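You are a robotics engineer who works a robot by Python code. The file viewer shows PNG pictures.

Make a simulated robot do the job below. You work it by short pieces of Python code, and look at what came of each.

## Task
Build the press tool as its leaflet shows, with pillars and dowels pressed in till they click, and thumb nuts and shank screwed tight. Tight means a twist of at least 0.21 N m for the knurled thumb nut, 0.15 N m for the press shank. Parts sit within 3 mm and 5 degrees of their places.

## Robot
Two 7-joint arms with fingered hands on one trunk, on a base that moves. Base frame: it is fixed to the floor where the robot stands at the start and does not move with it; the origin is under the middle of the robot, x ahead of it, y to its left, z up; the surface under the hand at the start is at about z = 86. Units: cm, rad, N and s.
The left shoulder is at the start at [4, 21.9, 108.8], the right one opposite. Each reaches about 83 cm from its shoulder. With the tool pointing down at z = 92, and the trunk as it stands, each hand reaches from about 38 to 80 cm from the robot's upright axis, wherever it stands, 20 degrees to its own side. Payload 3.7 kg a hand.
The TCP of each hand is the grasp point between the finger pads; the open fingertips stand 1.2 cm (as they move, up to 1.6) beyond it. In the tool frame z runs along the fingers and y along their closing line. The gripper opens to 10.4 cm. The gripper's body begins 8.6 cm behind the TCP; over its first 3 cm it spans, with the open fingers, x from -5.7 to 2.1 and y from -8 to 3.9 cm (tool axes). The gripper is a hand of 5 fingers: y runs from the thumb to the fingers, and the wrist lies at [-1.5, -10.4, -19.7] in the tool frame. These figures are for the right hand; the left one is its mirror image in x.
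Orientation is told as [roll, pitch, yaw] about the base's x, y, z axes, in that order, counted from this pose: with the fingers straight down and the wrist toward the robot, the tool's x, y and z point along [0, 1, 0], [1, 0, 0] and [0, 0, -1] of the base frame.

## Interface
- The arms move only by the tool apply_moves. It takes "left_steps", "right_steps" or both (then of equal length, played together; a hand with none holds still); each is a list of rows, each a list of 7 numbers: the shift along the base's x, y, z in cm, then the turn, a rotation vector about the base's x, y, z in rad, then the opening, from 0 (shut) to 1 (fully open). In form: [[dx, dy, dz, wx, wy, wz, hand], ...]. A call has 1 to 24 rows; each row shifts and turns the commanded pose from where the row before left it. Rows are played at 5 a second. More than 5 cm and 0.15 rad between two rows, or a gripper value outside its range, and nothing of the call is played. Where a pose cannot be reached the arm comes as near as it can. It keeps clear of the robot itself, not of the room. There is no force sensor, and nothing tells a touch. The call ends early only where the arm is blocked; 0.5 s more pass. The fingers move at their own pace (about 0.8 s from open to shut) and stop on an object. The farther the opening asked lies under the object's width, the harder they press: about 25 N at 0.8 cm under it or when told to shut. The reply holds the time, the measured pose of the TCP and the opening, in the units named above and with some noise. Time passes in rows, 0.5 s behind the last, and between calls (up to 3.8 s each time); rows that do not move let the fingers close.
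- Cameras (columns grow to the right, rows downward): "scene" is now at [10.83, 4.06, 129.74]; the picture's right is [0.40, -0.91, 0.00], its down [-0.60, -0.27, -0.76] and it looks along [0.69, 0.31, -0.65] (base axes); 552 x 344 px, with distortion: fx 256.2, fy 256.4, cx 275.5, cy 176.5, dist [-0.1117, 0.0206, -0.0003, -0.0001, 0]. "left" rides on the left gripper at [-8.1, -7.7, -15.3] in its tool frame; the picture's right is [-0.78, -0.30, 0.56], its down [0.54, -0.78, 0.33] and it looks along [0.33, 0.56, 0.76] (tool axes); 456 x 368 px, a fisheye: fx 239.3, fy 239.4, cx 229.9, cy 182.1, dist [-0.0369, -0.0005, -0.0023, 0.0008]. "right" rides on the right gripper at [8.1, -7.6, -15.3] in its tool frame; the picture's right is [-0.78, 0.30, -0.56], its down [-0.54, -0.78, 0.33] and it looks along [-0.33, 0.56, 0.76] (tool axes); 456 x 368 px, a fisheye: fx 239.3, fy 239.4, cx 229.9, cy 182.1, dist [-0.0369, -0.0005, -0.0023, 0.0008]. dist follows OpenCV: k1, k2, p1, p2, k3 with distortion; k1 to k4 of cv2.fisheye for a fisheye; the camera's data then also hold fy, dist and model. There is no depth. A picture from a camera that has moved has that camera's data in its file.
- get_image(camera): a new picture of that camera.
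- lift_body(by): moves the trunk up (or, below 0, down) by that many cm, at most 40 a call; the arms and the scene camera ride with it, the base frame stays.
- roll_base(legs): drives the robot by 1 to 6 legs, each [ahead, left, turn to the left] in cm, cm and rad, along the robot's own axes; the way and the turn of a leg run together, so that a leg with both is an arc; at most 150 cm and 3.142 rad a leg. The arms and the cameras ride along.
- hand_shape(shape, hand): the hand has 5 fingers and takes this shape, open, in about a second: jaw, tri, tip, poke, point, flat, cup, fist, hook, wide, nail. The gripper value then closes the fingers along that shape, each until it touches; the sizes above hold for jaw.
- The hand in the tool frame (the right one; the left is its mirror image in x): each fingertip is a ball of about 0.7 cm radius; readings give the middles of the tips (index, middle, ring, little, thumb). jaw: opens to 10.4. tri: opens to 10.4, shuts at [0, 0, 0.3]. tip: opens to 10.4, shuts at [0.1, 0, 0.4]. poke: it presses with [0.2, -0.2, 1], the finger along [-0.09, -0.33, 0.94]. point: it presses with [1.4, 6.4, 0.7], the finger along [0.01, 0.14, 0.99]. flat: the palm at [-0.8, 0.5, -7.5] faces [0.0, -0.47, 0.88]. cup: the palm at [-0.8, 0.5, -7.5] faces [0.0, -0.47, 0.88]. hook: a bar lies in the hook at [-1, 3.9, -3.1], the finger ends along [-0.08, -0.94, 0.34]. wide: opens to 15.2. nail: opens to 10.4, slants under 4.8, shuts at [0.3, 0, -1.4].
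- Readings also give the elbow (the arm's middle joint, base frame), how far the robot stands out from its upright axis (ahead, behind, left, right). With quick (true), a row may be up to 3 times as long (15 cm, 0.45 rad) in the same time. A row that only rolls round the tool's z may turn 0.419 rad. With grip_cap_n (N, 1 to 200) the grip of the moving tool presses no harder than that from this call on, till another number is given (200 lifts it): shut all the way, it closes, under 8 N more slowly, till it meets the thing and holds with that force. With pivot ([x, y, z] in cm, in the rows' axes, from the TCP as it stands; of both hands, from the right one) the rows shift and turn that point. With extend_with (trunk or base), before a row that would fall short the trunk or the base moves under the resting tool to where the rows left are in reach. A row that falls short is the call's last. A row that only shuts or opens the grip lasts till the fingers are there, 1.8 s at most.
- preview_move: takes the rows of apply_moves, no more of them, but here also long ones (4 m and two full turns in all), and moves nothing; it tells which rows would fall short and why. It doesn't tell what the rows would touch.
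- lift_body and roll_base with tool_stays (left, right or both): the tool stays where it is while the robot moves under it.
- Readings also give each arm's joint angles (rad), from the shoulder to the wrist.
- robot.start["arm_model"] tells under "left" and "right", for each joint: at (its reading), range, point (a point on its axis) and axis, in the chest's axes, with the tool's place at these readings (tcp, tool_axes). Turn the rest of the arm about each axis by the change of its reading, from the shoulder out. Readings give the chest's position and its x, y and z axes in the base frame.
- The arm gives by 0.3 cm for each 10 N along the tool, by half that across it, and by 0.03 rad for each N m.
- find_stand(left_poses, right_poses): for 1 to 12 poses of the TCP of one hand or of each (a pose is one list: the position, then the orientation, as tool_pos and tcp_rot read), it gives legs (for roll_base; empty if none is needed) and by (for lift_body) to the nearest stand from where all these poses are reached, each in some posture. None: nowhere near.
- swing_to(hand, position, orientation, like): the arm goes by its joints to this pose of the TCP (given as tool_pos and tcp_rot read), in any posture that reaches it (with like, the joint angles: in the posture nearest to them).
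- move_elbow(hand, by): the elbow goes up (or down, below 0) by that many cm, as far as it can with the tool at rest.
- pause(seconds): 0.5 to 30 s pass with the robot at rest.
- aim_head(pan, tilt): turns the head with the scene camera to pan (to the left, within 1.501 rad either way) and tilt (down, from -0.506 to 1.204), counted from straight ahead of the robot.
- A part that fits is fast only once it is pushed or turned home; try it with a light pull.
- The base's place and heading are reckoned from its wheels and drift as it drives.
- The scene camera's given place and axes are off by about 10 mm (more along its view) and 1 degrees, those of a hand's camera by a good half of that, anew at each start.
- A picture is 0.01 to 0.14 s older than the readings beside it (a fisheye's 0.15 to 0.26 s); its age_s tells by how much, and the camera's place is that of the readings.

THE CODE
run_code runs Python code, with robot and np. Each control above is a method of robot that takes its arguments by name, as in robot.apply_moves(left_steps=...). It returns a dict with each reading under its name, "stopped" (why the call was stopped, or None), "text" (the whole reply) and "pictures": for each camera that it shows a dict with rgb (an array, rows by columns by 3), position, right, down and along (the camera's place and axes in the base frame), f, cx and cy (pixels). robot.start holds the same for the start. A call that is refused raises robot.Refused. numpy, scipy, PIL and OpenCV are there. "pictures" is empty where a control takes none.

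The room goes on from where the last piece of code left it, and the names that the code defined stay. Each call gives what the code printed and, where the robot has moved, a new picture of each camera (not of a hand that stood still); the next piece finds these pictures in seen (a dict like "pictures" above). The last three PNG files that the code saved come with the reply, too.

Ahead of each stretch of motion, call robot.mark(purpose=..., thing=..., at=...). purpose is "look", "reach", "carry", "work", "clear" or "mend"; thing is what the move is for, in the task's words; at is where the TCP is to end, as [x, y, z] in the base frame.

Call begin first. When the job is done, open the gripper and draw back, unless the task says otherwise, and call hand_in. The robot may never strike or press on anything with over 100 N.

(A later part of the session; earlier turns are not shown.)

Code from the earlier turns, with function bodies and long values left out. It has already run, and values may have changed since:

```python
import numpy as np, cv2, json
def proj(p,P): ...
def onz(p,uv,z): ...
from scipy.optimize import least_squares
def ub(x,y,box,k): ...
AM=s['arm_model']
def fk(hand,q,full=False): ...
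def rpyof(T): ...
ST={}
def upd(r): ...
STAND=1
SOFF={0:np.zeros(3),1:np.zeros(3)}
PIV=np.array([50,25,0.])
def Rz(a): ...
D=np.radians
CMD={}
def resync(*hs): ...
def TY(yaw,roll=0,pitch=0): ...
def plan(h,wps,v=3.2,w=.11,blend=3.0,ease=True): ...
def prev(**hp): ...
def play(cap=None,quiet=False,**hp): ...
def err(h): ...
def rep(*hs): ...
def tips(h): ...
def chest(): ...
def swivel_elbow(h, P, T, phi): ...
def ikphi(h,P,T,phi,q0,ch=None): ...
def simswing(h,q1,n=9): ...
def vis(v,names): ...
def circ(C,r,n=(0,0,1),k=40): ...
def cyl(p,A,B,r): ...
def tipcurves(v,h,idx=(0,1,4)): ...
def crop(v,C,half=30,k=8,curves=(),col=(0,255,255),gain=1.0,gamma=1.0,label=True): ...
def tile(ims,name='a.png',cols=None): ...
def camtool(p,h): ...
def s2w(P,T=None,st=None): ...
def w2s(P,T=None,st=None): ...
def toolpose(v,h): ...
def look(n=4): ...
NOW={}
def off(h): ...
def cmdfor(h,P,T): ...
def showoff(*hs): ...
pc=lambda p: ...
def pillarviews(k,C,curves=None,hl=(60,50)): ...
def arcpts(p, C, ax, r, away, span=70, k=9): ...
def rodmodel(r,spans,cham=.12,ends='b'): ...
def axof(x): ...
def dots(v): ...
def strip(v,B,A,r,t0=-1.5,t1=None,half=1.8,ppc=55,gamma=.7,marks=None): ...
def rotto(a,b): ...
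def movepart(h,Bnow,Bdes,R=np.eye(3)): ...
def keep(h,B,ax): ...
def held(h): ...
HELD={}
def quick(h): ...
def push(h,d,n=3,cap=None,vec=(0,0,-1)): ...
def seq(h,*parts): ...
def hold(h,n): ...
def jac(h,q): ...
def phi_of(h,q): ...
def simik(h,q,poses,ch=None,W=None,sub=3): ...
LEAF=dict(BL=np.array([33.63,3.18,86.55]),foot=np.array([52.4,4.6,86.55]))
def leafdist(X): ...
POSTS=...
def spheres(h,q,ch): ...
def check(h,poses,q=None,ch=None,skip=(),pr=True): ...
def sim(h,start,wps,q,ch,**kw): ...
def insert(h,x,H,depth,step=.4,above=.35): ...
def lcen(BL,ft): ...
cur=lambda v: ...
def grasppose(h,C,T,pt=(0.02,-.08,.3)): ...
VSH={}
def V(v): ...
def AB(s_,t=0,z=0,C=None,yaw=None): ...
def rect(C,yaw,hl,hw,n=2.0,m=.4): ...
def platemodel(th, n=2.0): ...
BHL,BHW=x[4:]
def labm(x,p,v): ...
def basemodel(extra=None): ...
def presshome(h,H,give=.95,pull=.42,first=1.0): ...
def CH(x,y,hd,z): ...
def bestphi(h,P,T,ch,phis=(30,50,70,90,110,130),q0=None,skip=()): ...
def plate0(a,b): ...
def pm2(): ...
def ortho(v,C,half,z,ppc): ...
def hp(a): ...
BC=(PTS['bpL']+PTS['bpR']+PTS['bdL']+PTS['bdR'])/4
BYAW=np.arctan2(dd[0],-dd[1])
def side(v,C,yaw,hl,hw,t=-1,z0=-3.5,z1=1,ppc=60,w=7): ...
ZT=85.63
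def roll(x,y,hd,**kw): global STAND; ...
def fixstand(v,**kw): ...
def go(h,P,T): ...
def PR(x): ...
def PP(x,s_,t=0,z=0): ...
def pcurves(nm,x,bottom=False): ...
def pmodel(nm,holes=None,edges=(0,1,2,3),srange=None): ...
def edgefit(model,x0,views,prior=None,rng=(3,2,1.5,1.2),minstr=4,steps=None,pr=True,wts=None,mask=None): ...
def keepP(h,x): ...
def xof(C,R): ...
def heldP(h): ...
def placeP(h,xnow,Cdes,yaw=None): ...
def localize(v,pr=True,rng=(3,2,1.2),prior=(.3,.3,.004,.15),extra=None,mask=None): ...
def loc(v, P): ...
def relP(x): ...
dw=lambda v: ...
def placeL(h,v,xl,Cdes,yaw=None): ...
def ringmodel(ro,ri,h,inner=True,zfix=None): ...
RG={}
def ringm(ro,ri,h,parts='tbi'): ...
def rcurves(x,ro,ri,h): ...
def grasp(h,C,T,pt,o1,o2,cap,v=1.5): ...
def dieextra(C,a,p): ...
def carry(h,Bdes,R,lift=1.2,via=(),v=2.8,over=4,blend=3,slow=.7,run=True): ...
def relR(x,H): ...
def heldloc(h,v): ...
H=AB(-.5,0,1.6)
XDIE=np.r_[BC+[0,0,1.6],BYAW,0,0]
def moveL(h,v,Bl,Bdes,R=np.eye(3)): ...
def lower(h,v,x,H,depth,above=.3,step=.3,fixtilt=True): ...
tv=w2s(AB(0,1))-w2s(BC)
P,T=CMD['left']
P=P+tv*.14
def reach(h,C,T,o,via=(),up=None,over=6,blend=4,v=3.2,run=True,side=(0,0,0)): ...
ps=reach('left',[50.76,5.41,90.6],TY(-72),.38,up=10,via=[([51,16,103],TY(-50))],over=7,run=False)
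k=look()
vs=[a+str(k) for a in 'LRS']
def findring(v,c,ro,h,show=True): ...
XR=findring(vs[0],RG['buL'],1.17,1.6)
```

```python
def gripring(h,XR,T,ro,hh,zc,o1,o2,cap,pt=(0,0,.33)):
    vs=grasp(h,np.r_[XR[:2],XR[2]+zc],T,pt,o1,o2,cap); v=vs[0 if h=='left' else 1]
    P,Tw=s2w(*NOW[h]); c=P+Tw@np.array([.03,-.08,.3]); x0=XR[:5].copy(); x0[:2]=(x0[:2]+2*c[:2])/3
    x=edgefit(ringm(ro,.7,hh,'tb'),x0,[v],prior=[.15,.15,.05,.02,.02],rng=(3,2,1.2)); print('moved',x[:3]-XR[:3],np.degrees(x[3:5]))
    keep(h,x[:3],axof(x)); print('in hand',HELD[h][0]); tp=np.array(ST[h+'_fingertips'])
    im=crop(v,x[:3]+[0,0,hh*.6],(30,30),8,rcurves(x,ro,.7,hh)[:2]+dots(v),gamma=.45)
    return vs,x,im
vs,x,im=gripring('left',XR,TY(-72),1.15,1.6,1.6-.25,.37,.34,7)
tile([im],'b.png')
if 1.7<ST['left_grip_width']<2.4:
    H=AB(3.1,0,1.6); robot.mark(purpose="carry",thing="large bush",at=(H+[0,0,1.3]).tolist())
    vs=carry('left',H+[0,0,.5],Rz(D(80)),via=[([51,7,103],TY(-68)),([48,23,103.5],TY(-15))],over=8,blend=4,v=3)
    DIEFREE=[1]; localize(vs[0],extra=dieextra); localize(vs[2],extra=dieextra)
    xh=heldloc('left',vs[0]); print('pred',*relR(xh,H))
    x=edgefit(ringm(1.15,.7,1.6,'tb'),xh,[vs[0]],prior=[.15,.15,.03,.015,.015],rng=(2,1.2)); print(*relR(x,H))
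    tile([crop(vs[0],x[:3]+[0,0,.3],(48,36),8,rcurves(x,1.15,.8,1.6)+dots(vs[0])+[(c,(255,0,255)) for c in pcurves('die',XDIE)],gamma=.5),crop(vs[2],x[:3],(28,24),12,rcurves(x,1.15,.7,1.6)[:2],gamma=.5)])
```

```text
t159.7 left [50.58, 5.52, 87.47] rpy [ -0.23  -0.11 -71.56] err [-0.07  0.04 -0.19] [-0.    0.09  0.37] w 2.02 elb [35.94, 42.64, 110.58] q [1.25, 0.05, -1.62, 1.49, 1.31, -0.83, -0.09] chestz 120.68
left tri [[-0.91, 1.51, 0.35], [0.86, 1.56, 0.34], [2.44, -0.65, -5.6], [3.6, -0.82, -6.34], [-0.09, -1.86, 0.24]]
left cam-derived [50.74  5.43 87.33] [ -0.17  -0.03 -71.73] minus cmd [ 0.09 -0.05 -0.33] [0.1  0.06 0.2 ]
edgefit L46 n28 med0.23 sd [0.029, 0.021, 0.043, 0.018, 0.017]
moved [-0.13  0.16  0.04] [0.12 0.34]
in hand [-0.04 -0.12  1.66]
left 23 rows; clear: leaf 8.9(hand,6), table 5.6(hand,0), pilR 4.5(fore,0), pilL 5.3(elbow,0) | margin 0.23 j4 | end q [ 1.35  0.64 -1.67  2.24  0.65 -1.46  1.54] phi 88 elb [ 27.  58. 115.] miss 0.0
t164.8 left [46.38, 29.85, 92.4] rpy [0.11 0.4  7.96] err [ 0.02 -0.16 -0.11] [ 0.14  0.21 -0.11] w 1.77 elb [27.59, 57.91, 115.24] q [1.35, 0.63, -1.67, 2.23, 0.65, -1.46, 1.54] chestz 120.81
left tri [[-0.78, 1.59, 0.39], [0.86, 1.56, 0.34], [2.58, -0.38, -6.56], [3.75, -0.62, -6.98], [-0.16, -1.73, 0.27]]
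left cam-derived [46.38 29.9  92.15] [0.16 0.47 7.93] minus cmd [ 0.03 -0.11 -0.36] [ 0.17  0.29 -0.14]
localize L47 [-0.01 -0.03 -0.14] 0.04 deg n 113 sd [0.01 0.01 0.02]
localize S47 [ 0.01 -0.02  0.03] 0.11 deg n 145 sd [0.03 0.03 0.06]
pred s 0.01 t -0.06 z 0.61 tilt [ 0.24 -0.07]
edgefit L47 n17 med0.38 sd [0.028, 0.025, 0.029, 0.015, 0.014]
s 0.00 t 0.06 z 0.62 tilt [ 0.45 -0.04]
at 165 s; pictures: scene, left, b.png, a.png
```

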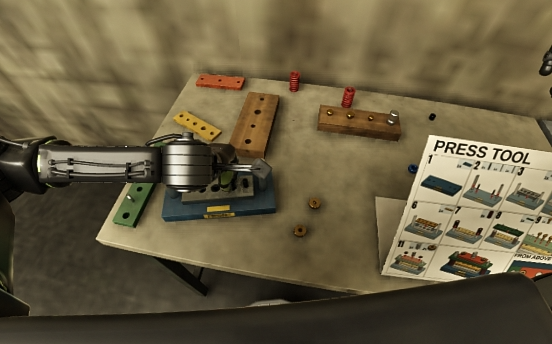

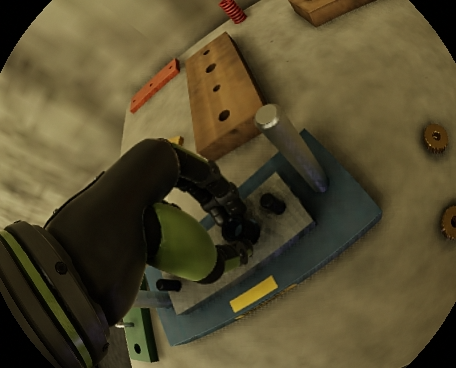

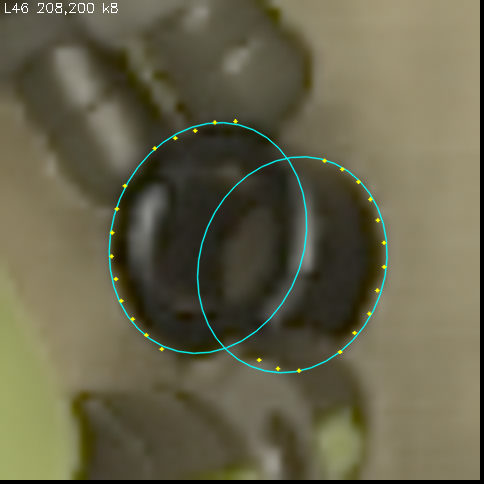

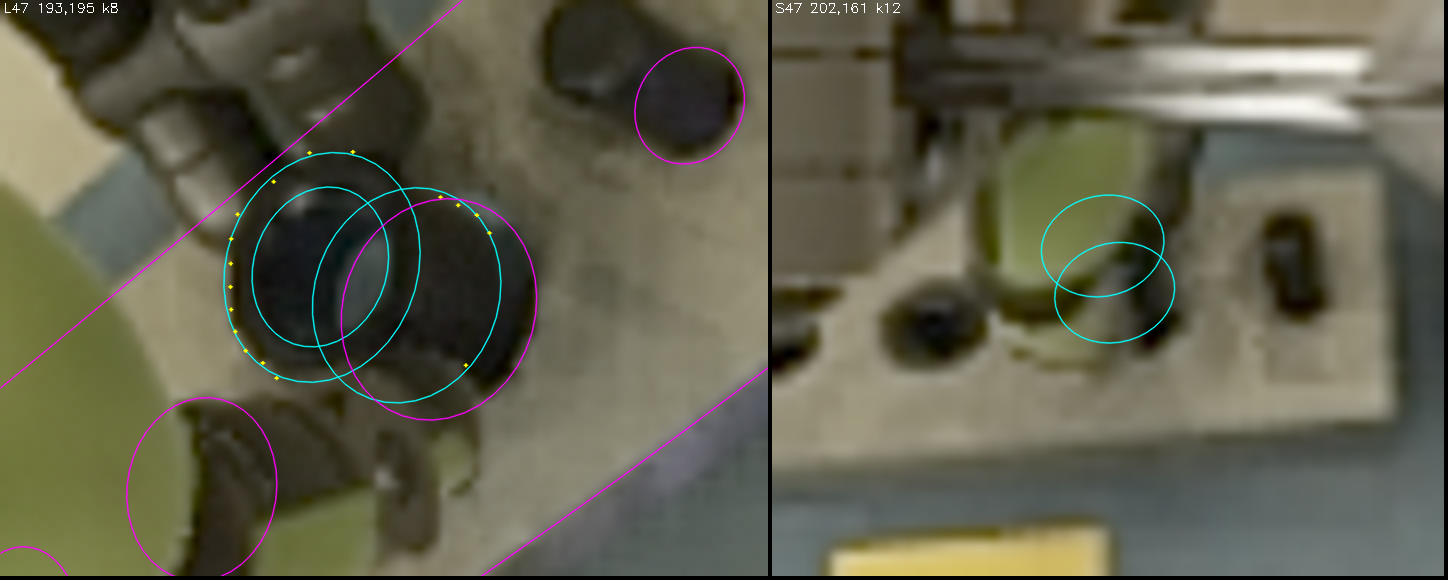

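```python
x[:3]=(x[:3]*2+xh[:3])/3
robot.mark(purpose="work",thing="large bush",at=(H+[0,0,1.35]).tolist())
vs=lower('left',vs[0],x,H,.28,fixtilt=False)
localize(vs[0],extra=dieextra); xh=heldloc('left',vs[0]); print('pred',*relR(xh,H))
def letgo(h,o,rise=1.6,unload=0.,vec=(0,0,0)):
    P,T=CMD[h]; play(**{h:[(P+[0,0,unload*.7],T,o*.65),(P+[0,0,unload],T,o),(P+[0,0,rise]+vec,T,o)]}); k=look(); return [a+str(k) for a in 'LRS']
if xh[2]-H[2]<-.08:
    robot.mark(purpose="clear",thing="large bush",at=(H+[0,0,3]).tolist())
    vs=letgo('left',.36)
    localize(vs[0],extra=dieextra)
tile([crop(vs[0],H+[0,0,.4],(60,45),6,[(c,(255,0,255)) for c in pcurves('die',XDIE)[:4]],gamma=.5)])
```

```text
t165.7 left [46.34, 29.82, 91.71] rpy [0.11 0.34 7.96] err [ 0.01 -0.19  0.1 ] [ 0.14  0.16 -0.11] w 1.78 elb [27.29, 58.13, 114.45] q [1.33, 0.62, -1.68, 2.22, 0.62, -1.46, 1.54] chestz 120.82
left tri [[-0.78, 1.59, 0.39], [0.94, 1.34, 0.39], [2.58, -0.38, -6.56], [3.75, -0.62, -6.98], [-0.16, -1.73, 0.27]]
give [ 0.07 -0.02  0.3 ]
localize L48 [ 0.12 -0.05 -0.06] 0.04 deg n 111 sd [0.01 0.01 0.02]
pred s -0.02 t -0.06 z -0.07 tilt [ 0.36 -0.07]
at 166 s; pictures: scene, left, a.png
```

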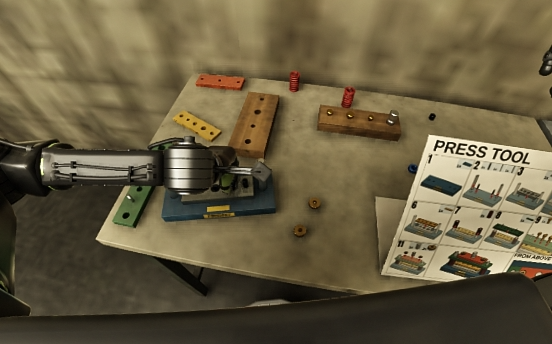

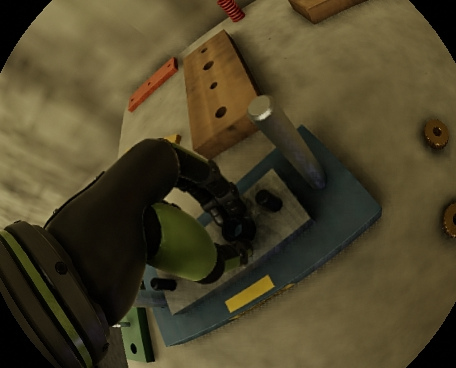

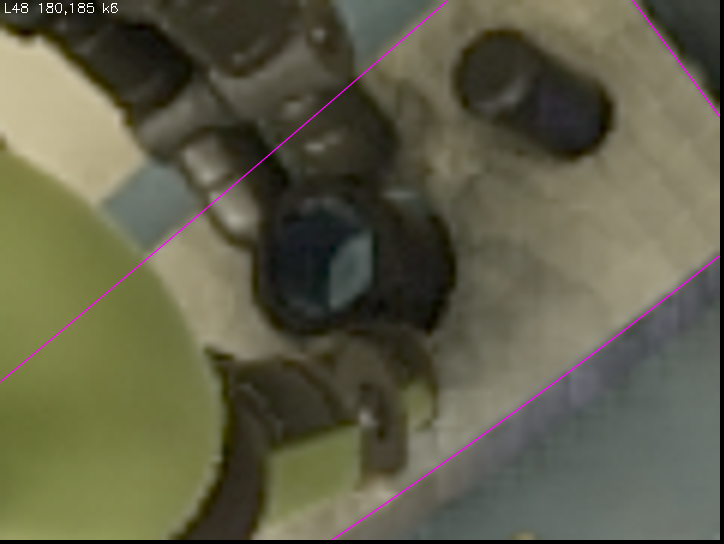

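```python
P,T=CMD['left']; play(left=[(P+tv*.1+[0,0,.08],T,0.)],quiet=True); quick('left'); showoff('left')
robot.mark(purpose="clear",thing="large bush",at=(H+[0,0,3]).tolist())
vs=letgo('left',.36,unload=.1)
localize(vs[0],extra=dieextra)
tile([crop(vs[0],H+[0,0,.4],(60,45),6,[(c,(255,0,255)) for c in pcurves('die',XDIE)[:4]],gamma=.5)])
```

```text
left cam-derived [46.6  29.88 91.43] [0.15 0.38 8.01] minus cmd [ 0.16 -0.16 -0.26] [ 0.17  0.2  -0.06]
t168.1 left [46.53, 30.08, 93.23] rpy [0.17 0.29 7.91] err [ 0.1   0.04 -0.06] [ 0.21  0.11 -0.17] w 3.68 elb [27.71, 57.73, 115.31] q [1.36, 0.63, -1.65, 2.24, 0.67, -1.48, 1.53] chestz 120.81
localize L49 [ 0.09 -0.13  0.22] 0.08 deg n 122 sd [0.01 0.01 0.02]
at 168 s; pictures: scene, left, a.png
```

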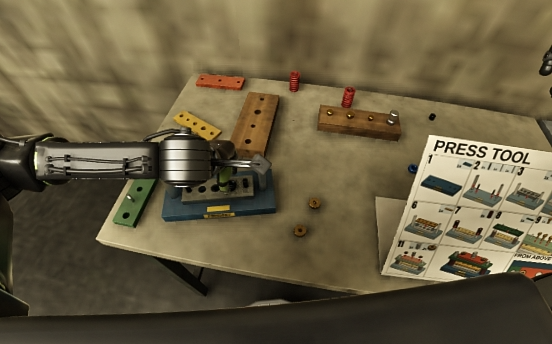

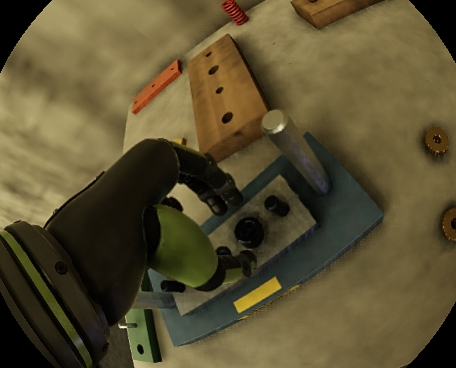

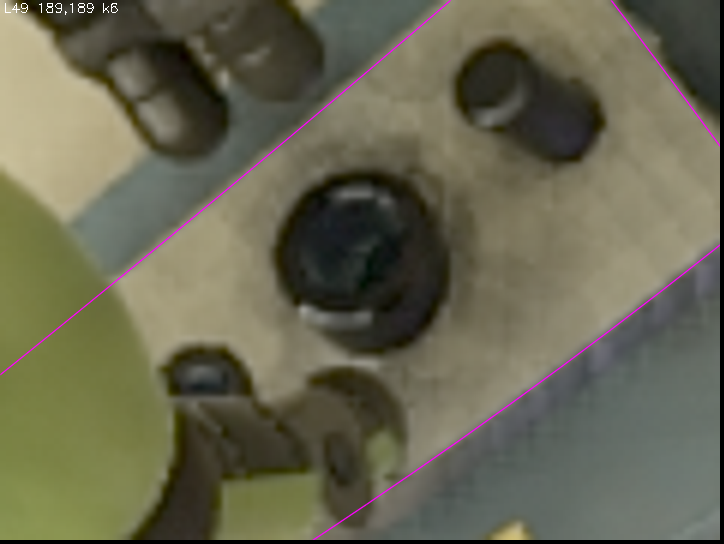

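```python
v=vs[0]; localize(vs[2],extra=dieextra)
best=[]
for z0 in(-.9,-.5,-.2):
  for tl in(.1,.25):
    ax0=(AB(0,1)-BC)*tl
    def m(x,p,v):
        ax=axof(x); C=x[:3]; d=p['position']-C; d=d-ax*(d@ax); d/=np.linalg.norm(d)
        return [arcpts(p,C+ax*1.55,ax,1.15,-d,95,17),circ(C+ax*1.6,.78,ax,k=19)[:-1]]
    x=edgefit(m,np.r_[H+[0,0,z0]-ax0*.2,ax0[:2]],[v,vs[2]],prior=[.12,.12,.4,.2,.2],rng=(4,2,1.2),pr=False,minstr=3); best.append((edgefit.cost,x)); print('%.1f'%edgefit.cost,*relR(x,H))
x=min(best,key=lambda a:a[0])[1]
tile([crop(v,H+[0,0,.6],(24,24),13,rcurves(x,1.15,.78,1.6)+[(circ(H,1.21),(255,0,255))],gamma=.4),crop(v,H+[0,0,.6],(24,24),13,gamma=.35),crop(vs[2],H+[0,0,.6],(14,14),16,gamma=.45)])
```

```text
localize S49 [ 0.03 -0.02 -0.02] 0.13 deg n 151 sd [0.03 0.02 0.06]
65.8 s 0.04 t 0.16 z 0.77 tilt [-14.89 -22.53]
46.5 s 0.13 t 0.05 z -0.10 tilt [ -5.11 -13.2 ]
55.1 s 0.11 t 0.12 z 0.27 tilt [-6.76 -6.88]
59.3 s 0.03 t -0.12 z 0.16 tilt [ 6.08 -3.45]
64.7 s 0.11 t -0.13 z 0.79 tilt [ -3.68 -18.39]
50.9 s -0.02 t -0.13 z 0.09 tilt [ 7.25 -3.26]
at 168 s; pictures: a.png
```

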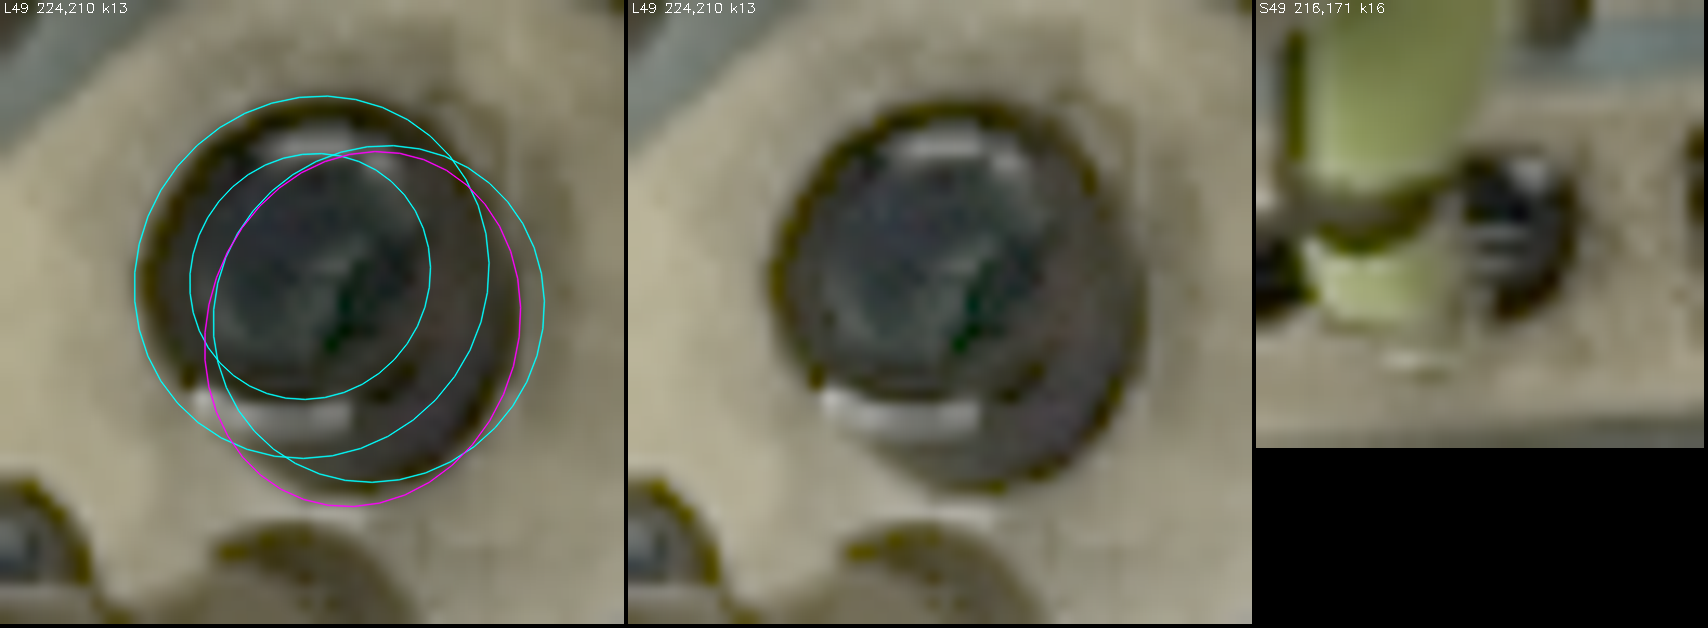

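```python
robot.mark(purpose="mend",thing="large bush",at=(H+[0,0,1.5]).tolist())
Pl=loc(v,s2w(NOW['left'][0])); print('tcp',*relR(np.r_[Pl,0,0],H))
P,Tc=moveL('left',v,Pl,AB(3.1-.4,.15,1.6+3.4)); 
ps=[(P,Tc,.2),(P,Tc,0.),(P,Tc,0.)]+[(P-[0,0,d],Tc,0.) for d in(.5,.9,1.2,1.5,1.7)]
e0=off('left')[0].copy(); play(left=ps,cap=5); tips('left'); k=look(); vs=[a+str(k) for a in 'LRS']; print('give',off('left')[0]-e0)
localize(vs[0],extra=dieextra); print('tcp',*relR(np.r_[loc(vs[0],s2w(NOW['left'][0])),0,0],H))
tile([crop(vs[0],H+[0,0,.6],(30,30),10,[(circ(H,1.21),(255,0,255))],gamma=.4),crop(vs[0],H+[0,0,.6],(30,30),10,gamma=.35)])
```

```text
tcp s -0.08 t 0.22 z 2.72 tilt [0. 0.]
t171.1 left [46.46, 30.37, 92.06] rpy [0.11 0.4  7.85] err [ 0.19  0.04 -0.21] [ 0.14  0.21 -0.22] w 0.01 elb [27.21, 58.39, 114.95] q [1.36, 0.64, -1.68, 2.24, 0.65, -1.45, 1.54] chestz 120.71
left tri [[-0.86, 0.21, 0.45], [0.94, 0.21, 0.36], [2.48, -0.55, -6.29], [3.66, -0.66, -6.77], [-0.08, -0.69, 0.27]]
give [-0.04  0.16  0.07]
localize L50 [ 0.07 -0.02 -0.1 ] 0.04 deg n 117 sd [0.01 0.01 0.02]
tcp s -0.46 t 0.16 z 2.09 tilt [0. 0.]
at 171 s; pictures: scene, left, a.png
```

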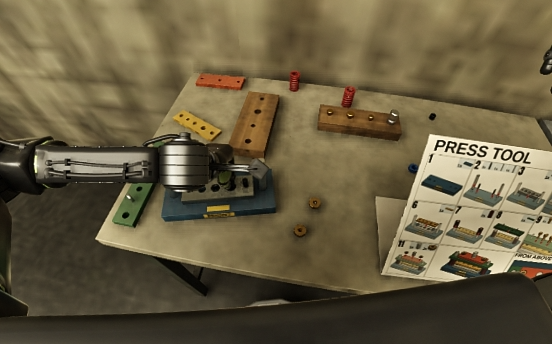

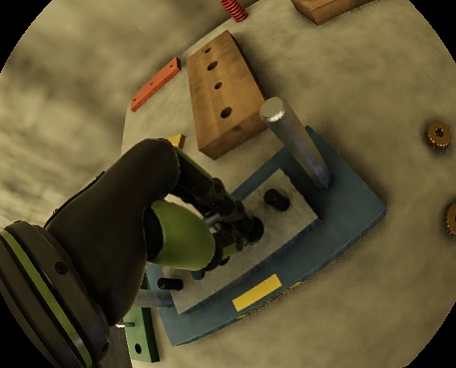

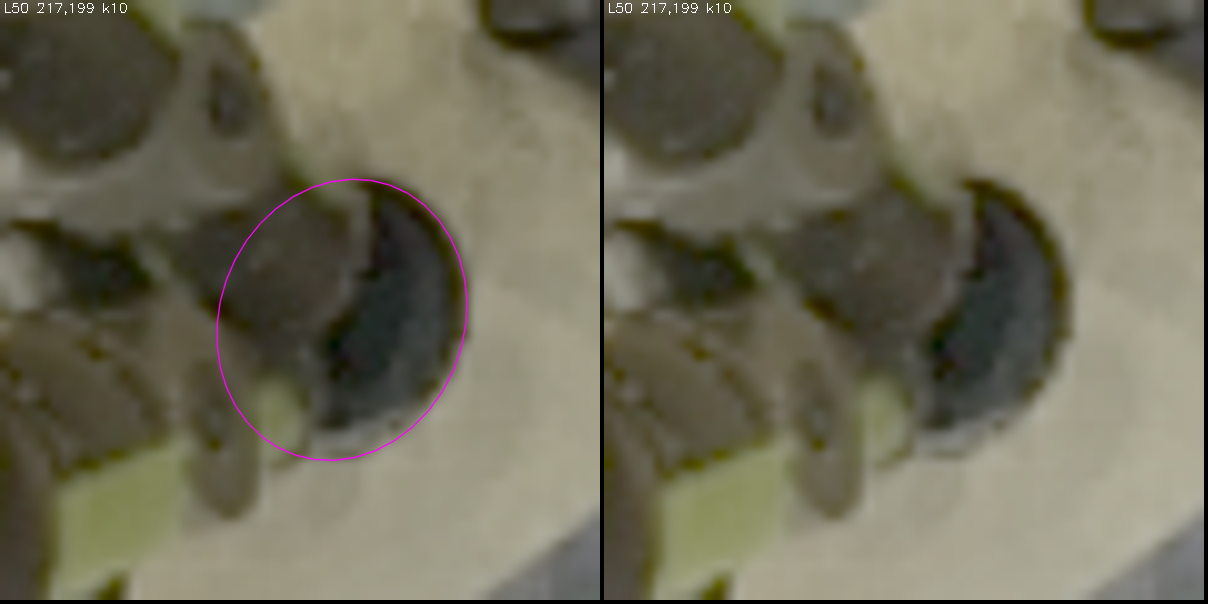

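```python
for n in POSTS: POSTS[n]=POSTS[n][:2]+(POSTS[n][2]-.2,POSTS[n][3])
def clr(h,P,T,ch,phi,q0=np.array([1.5,.4,-1.5,1.2,1.3,-1.,.6])):
    q,e,E=ikphi(h,P,T,phi,q0,ch)
    if e>.05: return 'x'
    lo,hi=np.array(AM[h]['range']).T; S=spheres(h,q,ch); X=np.array([a[0] for a in S]); r=np.array([a[1] for a in S]); d=leafdist(X)-r; mg=np.minimum(q-lo,hi-q)
    return 'L%.0f%s m%.1fj%d e%.1f'%(d.min(),S[d.argmin()][2][0],mg.min(),mg.argmin()+1,q[3])
for st_ in((10,-2,-45,120.7),(10,2,-55,120.7),(10,-3,-55,120.7),(10,4,-65,120.7),(11,-2,-35,120.7),(11,6,-40,120.7)):
    ch=CH(*st_); print(st_,'S',(ch[0]+ch[1]@AM['left']['point'][1])[:2],' | '.join('%s %s'%(nm,clr('left',P,TY(y,ro),ch,100)) for nm,P,y,ro in(('buS',[86.2,-24.5,87.3],-40,0),('spA',[63.5,-15.3,87],-85,0),('spB',[68.5,-24.3,87],-75,0),('spB15',[68.5,-24.3,87],-80,15))))
```

```text
(10, -2, -45, 120.7) S [28.43 11.04] buS L5u m0.6j4 e0.6 | spA L6c m0.7j4 e1.8 | spB L9c m0.8j3 e1.5 | spB15 L8c m0.8j3 e1.6
(10, 2, -55, 120.7) S [30.34 11.7 ] buS L7u m0.7j4 e0.8 | spA L6c m0.7j4 e1.8 | spB L9c m0.9j3 e1.5 | spB15 L8c m0.8j3 e1.6
(10, -3, -55, 120.7) S [30.34  6.7 ] buS L6u m0.9j4 e1.0 | spA L6c m0.6j4 e1.9 | spB L9c m0.9j4 e1.6 | spB15 L8c m0.7j4 e1.8
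(10, 4, -65, 120.7) S [31.64 10.07] buS L8u m0.9j4 e0.9 | spA L6c m0.6j4 e1.9 | spB L9c m0.9j4 e1.6 | spB15 L8c m0.8j4 e1.7
(11, -2, -35, 120.7) S [26.97 14.01] buS x | spA L6c m0.8j3 e1.7 | spB L9c m0.8j3 e1.3 | spB15 L8c m0.8j3 e1.5
(11, 6, -40, 120.7) S [28.26 20.58] buS x | spA L6c m0.8j3 e1.6 | spB L9c m0.8j3 e1.1 | spB15 L8c m0.8j3 e1.3
at 171 s; pictures: none, as the robot has not moved
```

```python
def clearq(h,q,ch):
    S=spheres(h,q,ch); X=np.array([a[0] for a in S]); r=np.array([a[1] for a in S]); ds={'leaf':leafdist(X)-r,'wall':95.5-X[:,0]-r}
    for n,(x_,y_,z_,rr) in POSTS.items(): ds[n]=np.linalg.norm(np.c_[np.maximum(np.hypot(X[:,0]-x_,X[:,1]-y_)-rr,0),np.maximum(X[:,2]-z_,0)],axis=1)-r
    p,T=fk(h,q); F=(np.array([[0,y,z] for y in(-3.5,0,3.5) for z in(0,-3)])@(ch[1]@T).T)+ch[1]@p+ch[0]; ds['leafF']=leafdist(F)-1.5
    return {n:(d.min(),S[d.argmin()][2] if n!='leafF' else 'tips') for n,d in ds.items()}
def ride(h,q,a,b,n=15):
    best={}
    for t in np.linspace(0,1,n):
        ch=CH(*(np.array(a)*(1-t)+np.array(b)*t))
        for k_,v_ in clearq(h,q,ch).items():
            if k_ not in best or v_[0]<best[k_][0]: best[k_]=v_
    p,T=fk(h,q); P=ch[1]@p+ch[0]; print('ride',h,', '.join('%s %.1f(%s)'%(n,*b) for n,b in best.items() if b[0]<9),'end',P,'yaw %.0f'%np.degrees(rpyof(ch[1]@T)[2])); return (P,ch[1]@T)
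def stay(h,q,st,a,b,n=15):
    for t in np.linspace(0,1,n): ch=CH(*(np.array(a)*(1-t)+np.array(b)*t)); q=simik(h,q,[st],ch)[-1]
    print('stay',q,'phi %.0f'%phi_of(h,q)); return q
Qs=(9.2,12.5,15.9,120.7); Q2=(10,0,14,120.7); P2=(10,0,-55,120.7)
q,st=sim('left',CMD['left'],[(CMD['left'][0]+[0,0,9],None),([52,36,106],TY(5))],np.array(ST['left_joint angles']),chest())
q=stay('left',q,st,Qs,Q2); st=ride('left',q,Q2,P2); ride('right',ST['right_joint angles'],Qs,Q2); ride('right',ST['right_joint angles'],Q2,P2)
ch=CH(*P2); st0,q0_=st,q
q,st=sim('left',st,[([84,-23,99],TY(-40)),([86.2,-24.5,87.3],None)],q,ch)
q,st=sim('left',st,[([84,-23,99],None),st0],q,ch); st=ride('left',q,P2,Q2)
q,st=sim('left',st,[(AB(-3.6,0,14),TY(5)),(AB(-3.6,0,3),None)],q,CH(*Q2))
```

```text
left 8 rows; clear: leaf 23.3(cam,0), pilR 5.3(hand,0) | margin 0.23 j4 | end q [ 1.62  0.76 -1.45  2.07  1.09 -1.4   1.14] phi 87 elb [ 25.  61. 122.] miss 0.0
stay [ 1.59  1.11 -1.43  2.02  1.2  -1.25  0.8 ] phi 85
ride left leaf 5.0(hand), leafF 6.6(tips) end [ 58.4  -25.79 106.  ] yaw -64
ride right  end [ 48.79 -28.4  125.05] yaw -11
ride right  end [ -2.87 -45.86 125.05] yaw -80
left 14 rows; clear: leaf 6.0(hand,0), wall 3.2(hand,13), table 4.7(hand,13) | margin 0.51 j4 | end q [ 1.26  0.86 -1.49  0.86  1.28 -0.71  0.39] phi 94 elb [ 61.   5. 114.] miss 0.0
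left 14 rows; clear: leaf 5.0(hand,13), wall 3.4(hand,0), table 5.7(hand,0) | margin 0.49 j4 | end q [ 1.59  1.11 -1.43  2.02  1.2  -1.24  0.8 ] phi 85 elb [ 62.  12. 121.] miss 0.0
ride left leaf 5.0(hand), leafF 6.6(tips) end [ 52.  36. 106.] yaw 5
left 8 rows; clear: leaf 29.9(cam,7), pilL 0.6(hand,7) | margin 0.23 j4 | end q [ 1.28  1.3  -1.62  2.23  0.75 -0.95  1.03] phi 96 elb [ 11.  54. 118.] miss 0.0
at 171 s; pictures: none, as the robot has not moved
```

```python
robot.mark(purpose="reach",thing="small bush",at=[86.2,-24.5,87.3])
P,T=CMD['left']; Pn,Tn=go('left',[54,40,106],TY(10))
play(left=plan('left',[(P+[0,0,10],T,.15),(Pn,Tn,.35)],blend=5))
roll(10,0,14,tool_stays='left'); resync(); rep('left')
roll(10,0,-22); resync(); rep('left','right')
k=look(); vs=[a+str(k) for a in 'LRS']
p=V(vs[1]); arc=[np.array([[10+rr*np.cos(D(a)),rr*np.sin(D(a)),0] for a in np.arange(-160,-60,4)]) for rr in(40,65)]
tile([crop(vs[1],(228,184),(228,184),2,arc,gamma=.6)])
```

```text
t173.3 left [53.99, 39.89, 106.27] rpy [-0.29  0.29 10.2 ] err [ 0.24 -0.05  0.02] [-0.15  0.48 -0.07] w 3.61 elb [23.87, 61.37, 121.47] q [1.6, 0.79, -1.43, 1.97, 1.09, -1.4, 1.1] chestz 120.59
rolled in 3.3 s None {} at [ 9.44 -0.38] 14.0 stands out [58.8, 31.1, 56.3, 59.7]
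t176.6 left [53.99, 39.85, 106.17] rpy [-0.4  -0.06 10.26] err [0. 0. 0.] [0. 0. 0.] w 3.61 elb [17.09, 52.39, 121.21] q [1.58, 1.1, -1.42, 1.88, 1.2, -1.23, 0.75] chestz 120.72
rolled in 2.4 s None {} at [10.73  0.26] -23.5 stands out [58.8, 31.1, 56.3, 59.7]
t179.0 left [69.83, 5.28, 106.19] rpy [ -0.34  -0.06 -26.99] err [0. 0. 0.] [0. 0. 0.] w 3.61 elb [48.21, 37.44, 121.17] q [1.58, 1.1, -1.42, 1.88, 1.2, -1.23, 0.75] chestz 120.74
t179.0 right [24.13, -46.25, 124.99] rpy [  0.17  -0.34 -48.01] err [0. 0. 0.] [0. 0. 0.] w 3.23 elb [-3.63, -51.92, 126.56] q [2.66, 1.43, -1.7, 2.2, -1.5, 1.99, -2.05] chestz 120.74
at 179 s; pictures: scene, right, left, a.png
```

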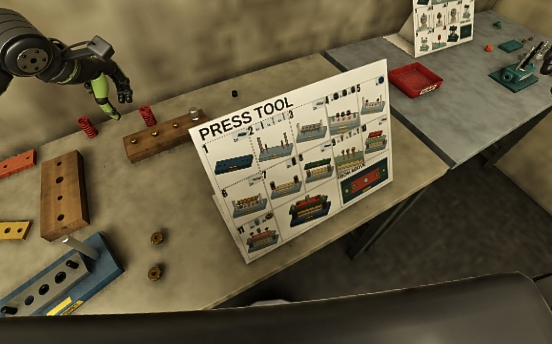

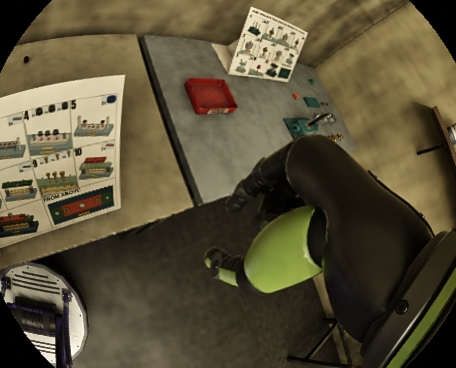

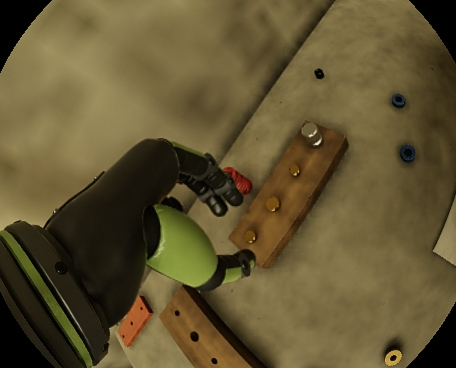

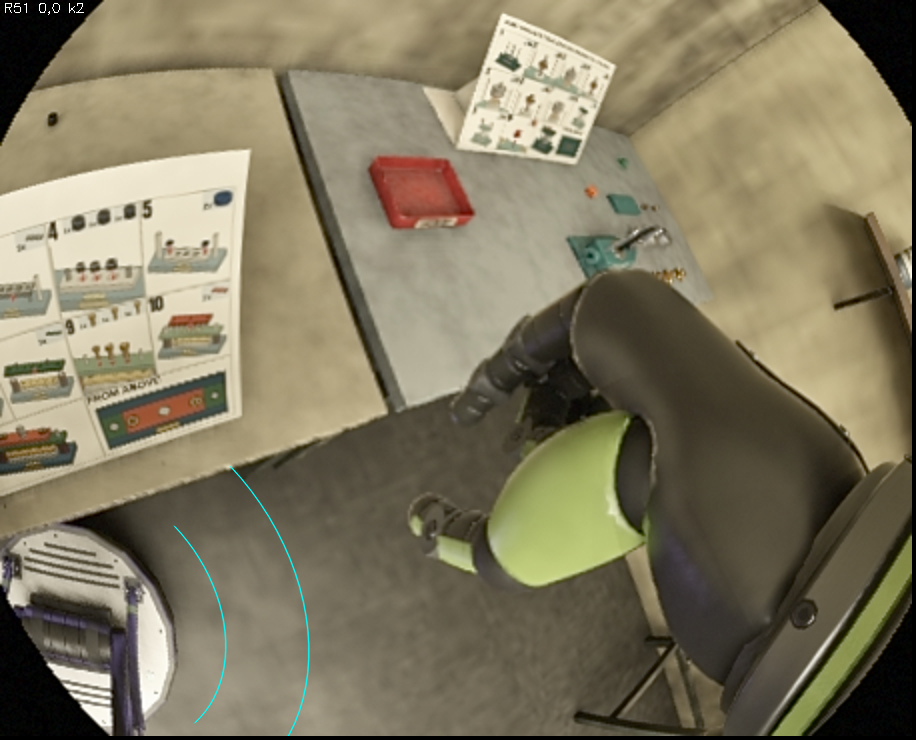

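```python
roll(10.2,0,-54); resync(); k=look(); rep('left')
ps=reach('left',[86.2,-24.5,90.6],TY(-40),.33,over=6,side=(-2,0,0),run=False); prev(left=ps+[(ps[-1][0]-[0,0,3.4],ps[-1][1],.3)])
check('left',ps+[(ps[-1][0]-[0,0,3.4],ps[-1][1],.3)]);
v='S%d'%k; lf=lambda: [LEAF['BL']+(LEAF['foot']-LEAF['BL'])*np.linspace(0,1,9)[:,None],LEAF['BL']+np.array([15.08,.77,25.6])*np.linspace(0,1,9)[:,None]]
tile([crop(v,(200,150),(200,150),2,lf()+[circ(RG[n][:3]+[0,0,.8],RG[n][3]) for n in('buS','spA','spB')],gamma=.8)])
```

```text
rolled in 2.0 s None {} at [ 9.92 -0.11] -54.3 stands out [58.8, 31.1, 56.3, 59.7]
t181.0 left [63.54, -26.38, 106.25] rpy [ -0.34   0.   -58.1 ] err [0. 0. 0.] [0. 0. 0.] w 3.61 elb [61.77, 12.38, 121.36] q [1.58, 1.11, -1.42, 1.88, 1.2, -1.23, 0.75] chestz 120.75
left 11 rows; clear: leaf 6.7(upper,10), wall 3.1(hand,10) | margin 0.67 j4 | end q [ 1.32  0.88 -1.46  0.9   1.28 -0.79  0.37] phi 91 elb [ 61.   6. 116.] miss 0.0
left 12 rows: every row is in reach
left 12 rows; clear: leaf 5.8(upper,11), wall 3.1(hand,10), table 4.9(hand,11) | margin 0.67 j4 | end q [ 1.26  0.84 -1.47  0.84  1.29 -0.72  0.35] phi 92 elb [ 61.   5. 114.] miss 0.0
at 181 s; pictures: scene, right, left, a.png
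```

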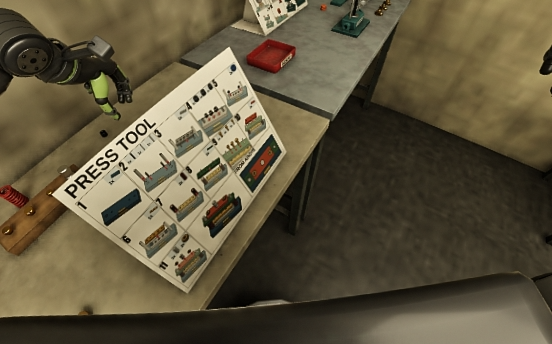

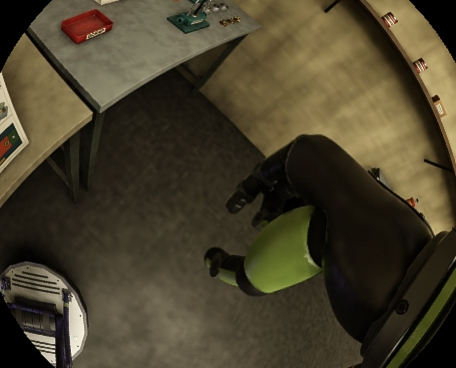

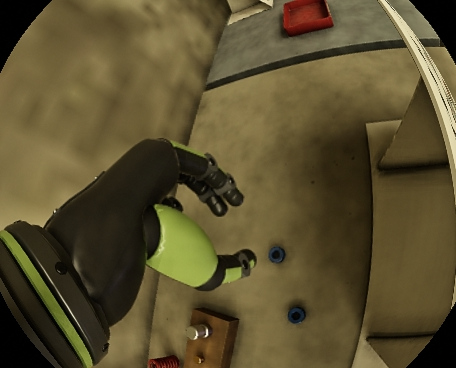

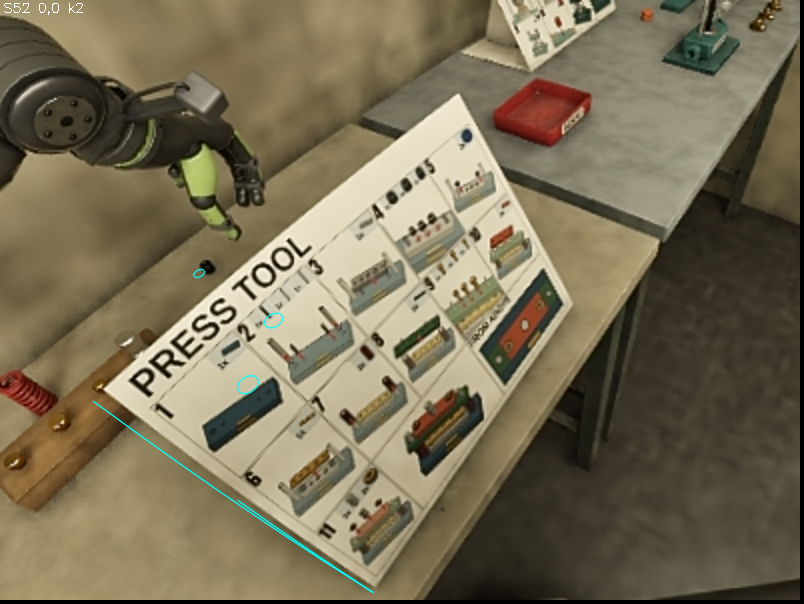

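```python
def fixpts(obs):
    o0=SOFF[STAND].copy()
    def f(o):
        SOFF[STAND]=o; return np.concatenate([proj(V(v),P)-np.array(uv) for v,P,uv in obs]+[(o-o0)/[3,3,.05]])
    so=least_squares(f,o0,loss='soft_l1'); SOFF[STAND]=so.x; print('stand',STAND,so.x[:2],np.degrees(so.x[2]),'res',so.fun[:-3].round(1))
def blob(v,P,R=14):
    p=V(v); uv=proj(p,P); img=np.asarray(p['rgb'],float); u0,v0=(uv.round()-R).astype(int); u0=max(u0,0);v0=max(v0,0); a=img[v0:v0+2*R+1,u0:u0+2*R+1]
    d=np.linalg.norm(a-np.median(a.reshape(-1,3),0),axis=2); m=(d>.5*d.max()).astype(np.uint8); n,lab,stt,cen=cv2.connectedComponentsWithStats(m); j=1+np.argmax(stt[1:,4]); 
    mm=cv2.convexHull(np.argwhere(lab==j)[:,::-1].astype(np.int32)); M=cv2.moments(mm); return (np.array([M['m10'],M['m01']])/M['m00'] if M['m00']>0 else cen[j])+[u0,v0]
PT=lambda n,h: np.r_[RG[n][:2],ZT+h]
ob=[('L52',PT('spA',.5),blob('L52',PT('spA',.5),22)),('L52',PT('spB',.5),blob('L52',PT('spB',.5),22)),('S52',PT('buS',.8),ub(207,268,(0,0),2)),('S52',LEAF['BL'],ub(376,587,(0,0),2))]
fixpts(ob); print(onz(V('S52'),ub(103,379,(0,0),2),111.9))
ps=reach('left',[86.2,-24.5,90.6],TY(-40),.33,over=6,side=(-2,0,0),run=False)
Q=check('left',ps+[(ps[-1][0]-[0,0,3.4],ps[-1][1],.3)]); prev(left=ps+[(ps[-1][0]-[0,0,3.4],ps[-1][1],.3)])
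```

```text
stand 5 [-0.36  0.85] 0.8648735402956742 res [-0.1  0.9 -0.4 -0.7  0.3 -0.1  0.4  0.3]
[[ 49.88  -5.2  111.9 ]]
left 11 rows; clear: leaf 6.7(upper,10), wall 3.1(hand,10) | margin 0.67 j4 | end q [ 1.32  0.84 -1.46  0.87  1.28 -0.79  0.35] phi 90 elb [ 61.   4. 116.] miss 0.0
left 12 rows; clear: leaf 5.8(upper,11), wall 3.1(hand,10), table 4.9(hand,11) | margin 0.67 j4 | end q [ 1.26  0.8  -1.46  0.8   1.3  -0.72  0.33] phi 91 elb [ 60.   4. 114.] miss 0.0
left 12 rows: every row is in reach
at 181 s; pictures: scene
```

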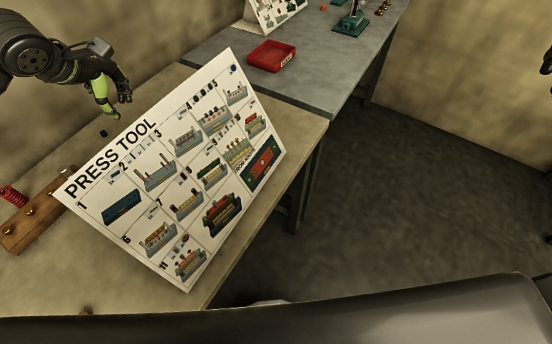

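```python
play(left=ps); tips('left'); k=look(); vs=[a+str(k) for a in 'LRS']; showoff('left')
XR=findring(vs[0],RG['buS'],.86,1.6)
```

```text
t183.7 left [85.82, -25.98, 90.73] rpy [  0.06   0.11 -40.85] err [-0.02  0.12 -0.21] [ 0.08 -0.05  0.07] w 3.46 elb [60.96, 5.03, 115.27] q [1.31, 0.85, -1.43, 0.89, 1.25, -0.8, 0.37] chestz 120.97
left tri [[-0.9, 2.38, 0.37], [0.79, 2.41, 0.39], [2.49, -0.72, -5.51], [3.57, -0.86, -6.18], [0.05, -2.47, 0.38]]
left cam-derived [ 85.83 -25.89  90.69] [  0.13   0.07 -40.87] minus cmd [-0.01  0.21 -0.25] [ 0.1  -0.13  0.06]
edgefit L53 n30 med0.23 sd [0.012, 0.012, 0.01, 0.001, 0.001]
found [ 86.19 -24.62  85.63]
at 184 s; pictures: scene, left, a.png
```

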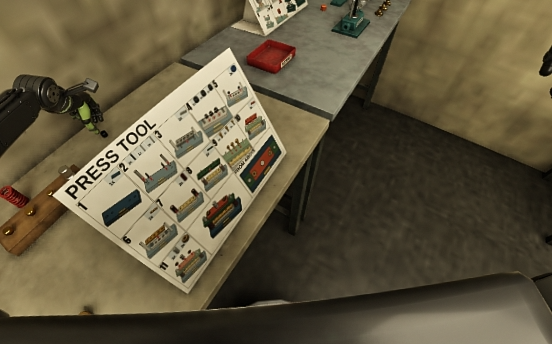

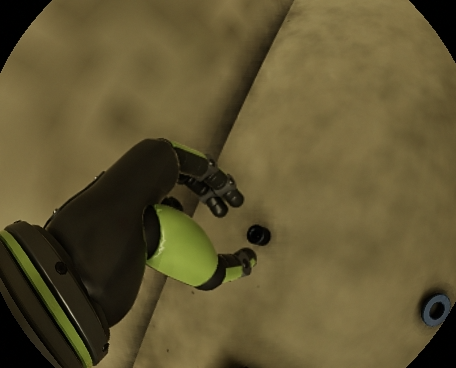

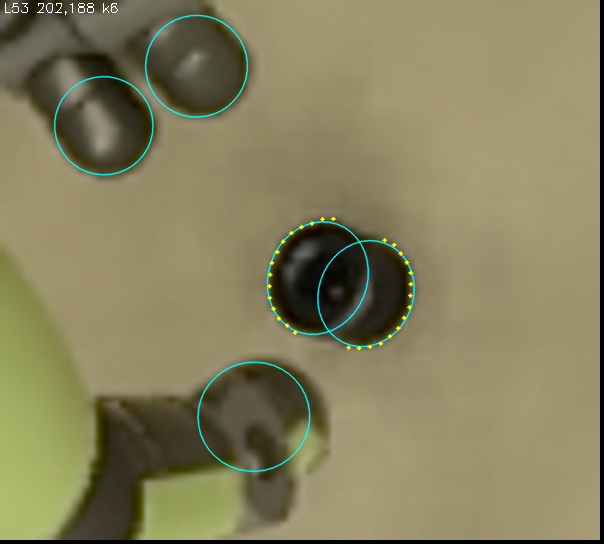

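```python
vs,x,im=gripring('left',XR,TY(-40),.85,1.6,1.6-.27,.3,.28,6)
tile([im],'b.png')
```

```text
t187.1 left [85.68, -26.08, 87.33] rpy [  0.06   0.11 -40.85] err [-0.1   0.13 -0.21] [ 0.22 -0.08  0.07] w 1.11 elb [60.35, 4.28, 113.81] q [1.24, 0.81, -1.42, 0.82, 1.25, -0.74, 0.35] chestz 120.97
left tri [[-0.83, 1.1, 0.44], [0.81, 1.19, 0.45], [2.5, -0.57, -6.37], [3.66, -0.65, -6.92], [-0.08, -1.39, 0.28]]
left cam-derived [ 85.88 -26.1   87.2 ] [  0.18   0.14 -40.94] minus cmd [ 0.1   0.12 -0.35] [ 0.33 -0.14 -0.03]
edgefit L54 n26 med0.40 sd [0.036, 0.02, 0.045, 0.019, 0.017]
moved [ 0.14 -0.11  0.06] [1.09 0.54]
in hand [0.   0.04 1.5 ]
at 187 s; pictures: scene, left, b.png
```

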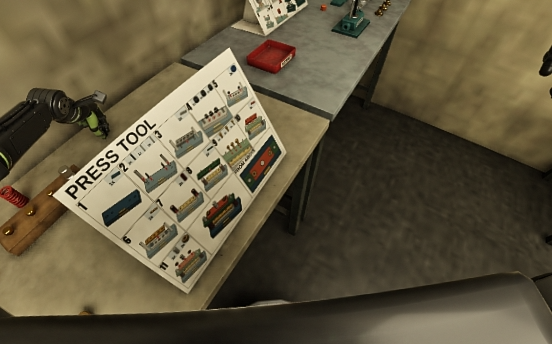

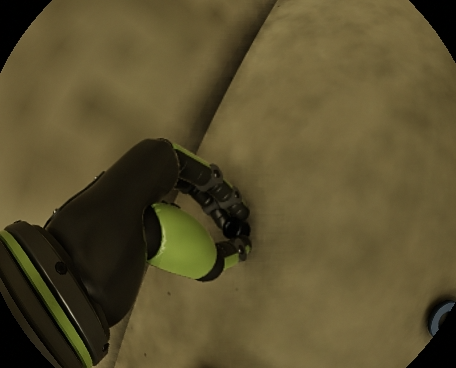

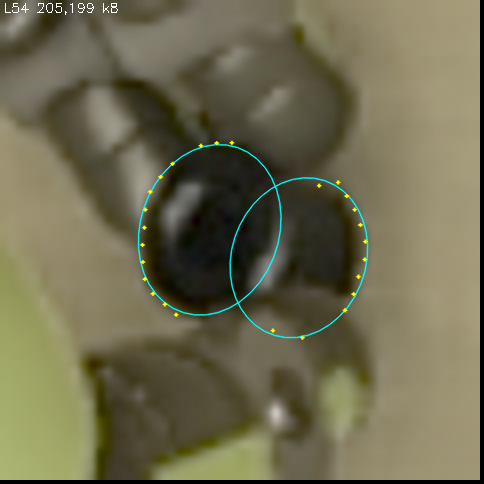

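```python
H=AB(-3.6,0,1.6); robot.mark(purpose="carry",thing="small bush",at=(H+[0,0,1.3]).tolist())
def q_now(h): return np.array(ST[h+'_joint angles'])
def here(): x_,y_,h_=ST['robot x, y, heading']; w=s2w([x_,y_,0]); return (w[0],w[1],np.degrees(h_+SOFF[STAND][2]),ST['chest position'][2])
P0=CMD['left'][0]; Pn,Tn=go('left',[65,-22,106],TY(-62))
ps=seq('left',([(P0+[0,0,1.2],None)],dict(v=.7,ease=False)),([(P0+[-3,1,13],None),(Pn,Tn)],dict(v=3.2,blend=7)))
Q=check('left',ps); ride('left',Q[-1],here(),Q2)
play(left=ps); tips('left')
roll(10,0,14); resync()
upd(robot.aim_head(pan=0.45,tilt=0.95))
k=look(); vs=[a+str(k) for a in 'LRS']; DIEFREE=[1]
def fixstand(v,**kw):
    for rg,pri in(((10,7,4),(1.5,1.5,.03,.01)),((4,2.5,1.5),(1,1,.02,.01))):
        x=localize(v,rng=rg,prior=pri,**kw); d,a,c=VSH.pop(v); d=d*[1,1,0]
        o=SOFF[STAND]; Q0=Rz(-a)@(s2w(PIV)-c-d)+c; SOFF[STAND]=np.r_[(Q0-PIV)[:2],o[2]-a]
    print('stand',STAND,SOFF[STAND][:2],np.degrees(SOFF[STAND][2]))
SOFF[STAND]=(SOFF[2]+SOFF[STAND])/2
fixstand(vs[2],extra=dieextra); localize(vs[0],extra=dieextra)
tile([crop(vs[2],BC,(70,55),5,rect(BC,BYAW,BHL,BHW)+pcurves('die',XDIE),gamma=.8),crop(vs[0],BC,(100,90),3,rect(BC,BYAW,BHL,BHW)+pcurves('die',XDIE),gamma=.7)])
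```

```text
left 14 rows; clear: leaf 5.9(upper,0), wall 3.2(hand,1), table 5.5(hand,0) | margin 0.60 j4 | end q [ 1.52  1.22 -1.35  1.91  1.28 -1.18  0.58] phi 83 elb [ 61.  16. 121.] miss 0.0
ride left leaf 8.4(cam) end [ 51.63  42.62 106.17] yaw 5
t190.4 left [64.43, -23.17, 106.4] rpy [ -0.11  -0.4  -62.68] err [-0.1   0.02  0.05] [-0.08 -0.22  0.16] w 1.11 elb [61.1, 15.78, 121.11] q [1.57, 1.22, -1.4, 1.91, 1.28, -1.18, 0.6] chestz 120.76
left tri [[-0.83, 1.1, 0.44], [0.81, 1.19, 0.45], [2.47, -0.54, -6.48], [3.66, -0.59, -7.16], [-0.08, -1.39, 0.28]]
rolled in 3.1 s None {} at [10.05 -0.26] 15.1 stands out [55.9, 31.1, 57.9, 59.7]
localize S55 [-0.45  0.52 -0.  ] 0.93 deg n 166 sd [0.01 0.01 0.01]
localize S55 [-0.01 -0.02 -0.  ] 0.07 deg n 164 sd [0.01 0.02 0.01]
stand 6 [ 0.18 -0.15] -0.6034443248204775
localize L55 [ 0.25  0.06 -0.01] 0.03 deg n 161 sd [0.01 0.01 0.03]
at 195 s; pictures: scene, right, left, a.png
```

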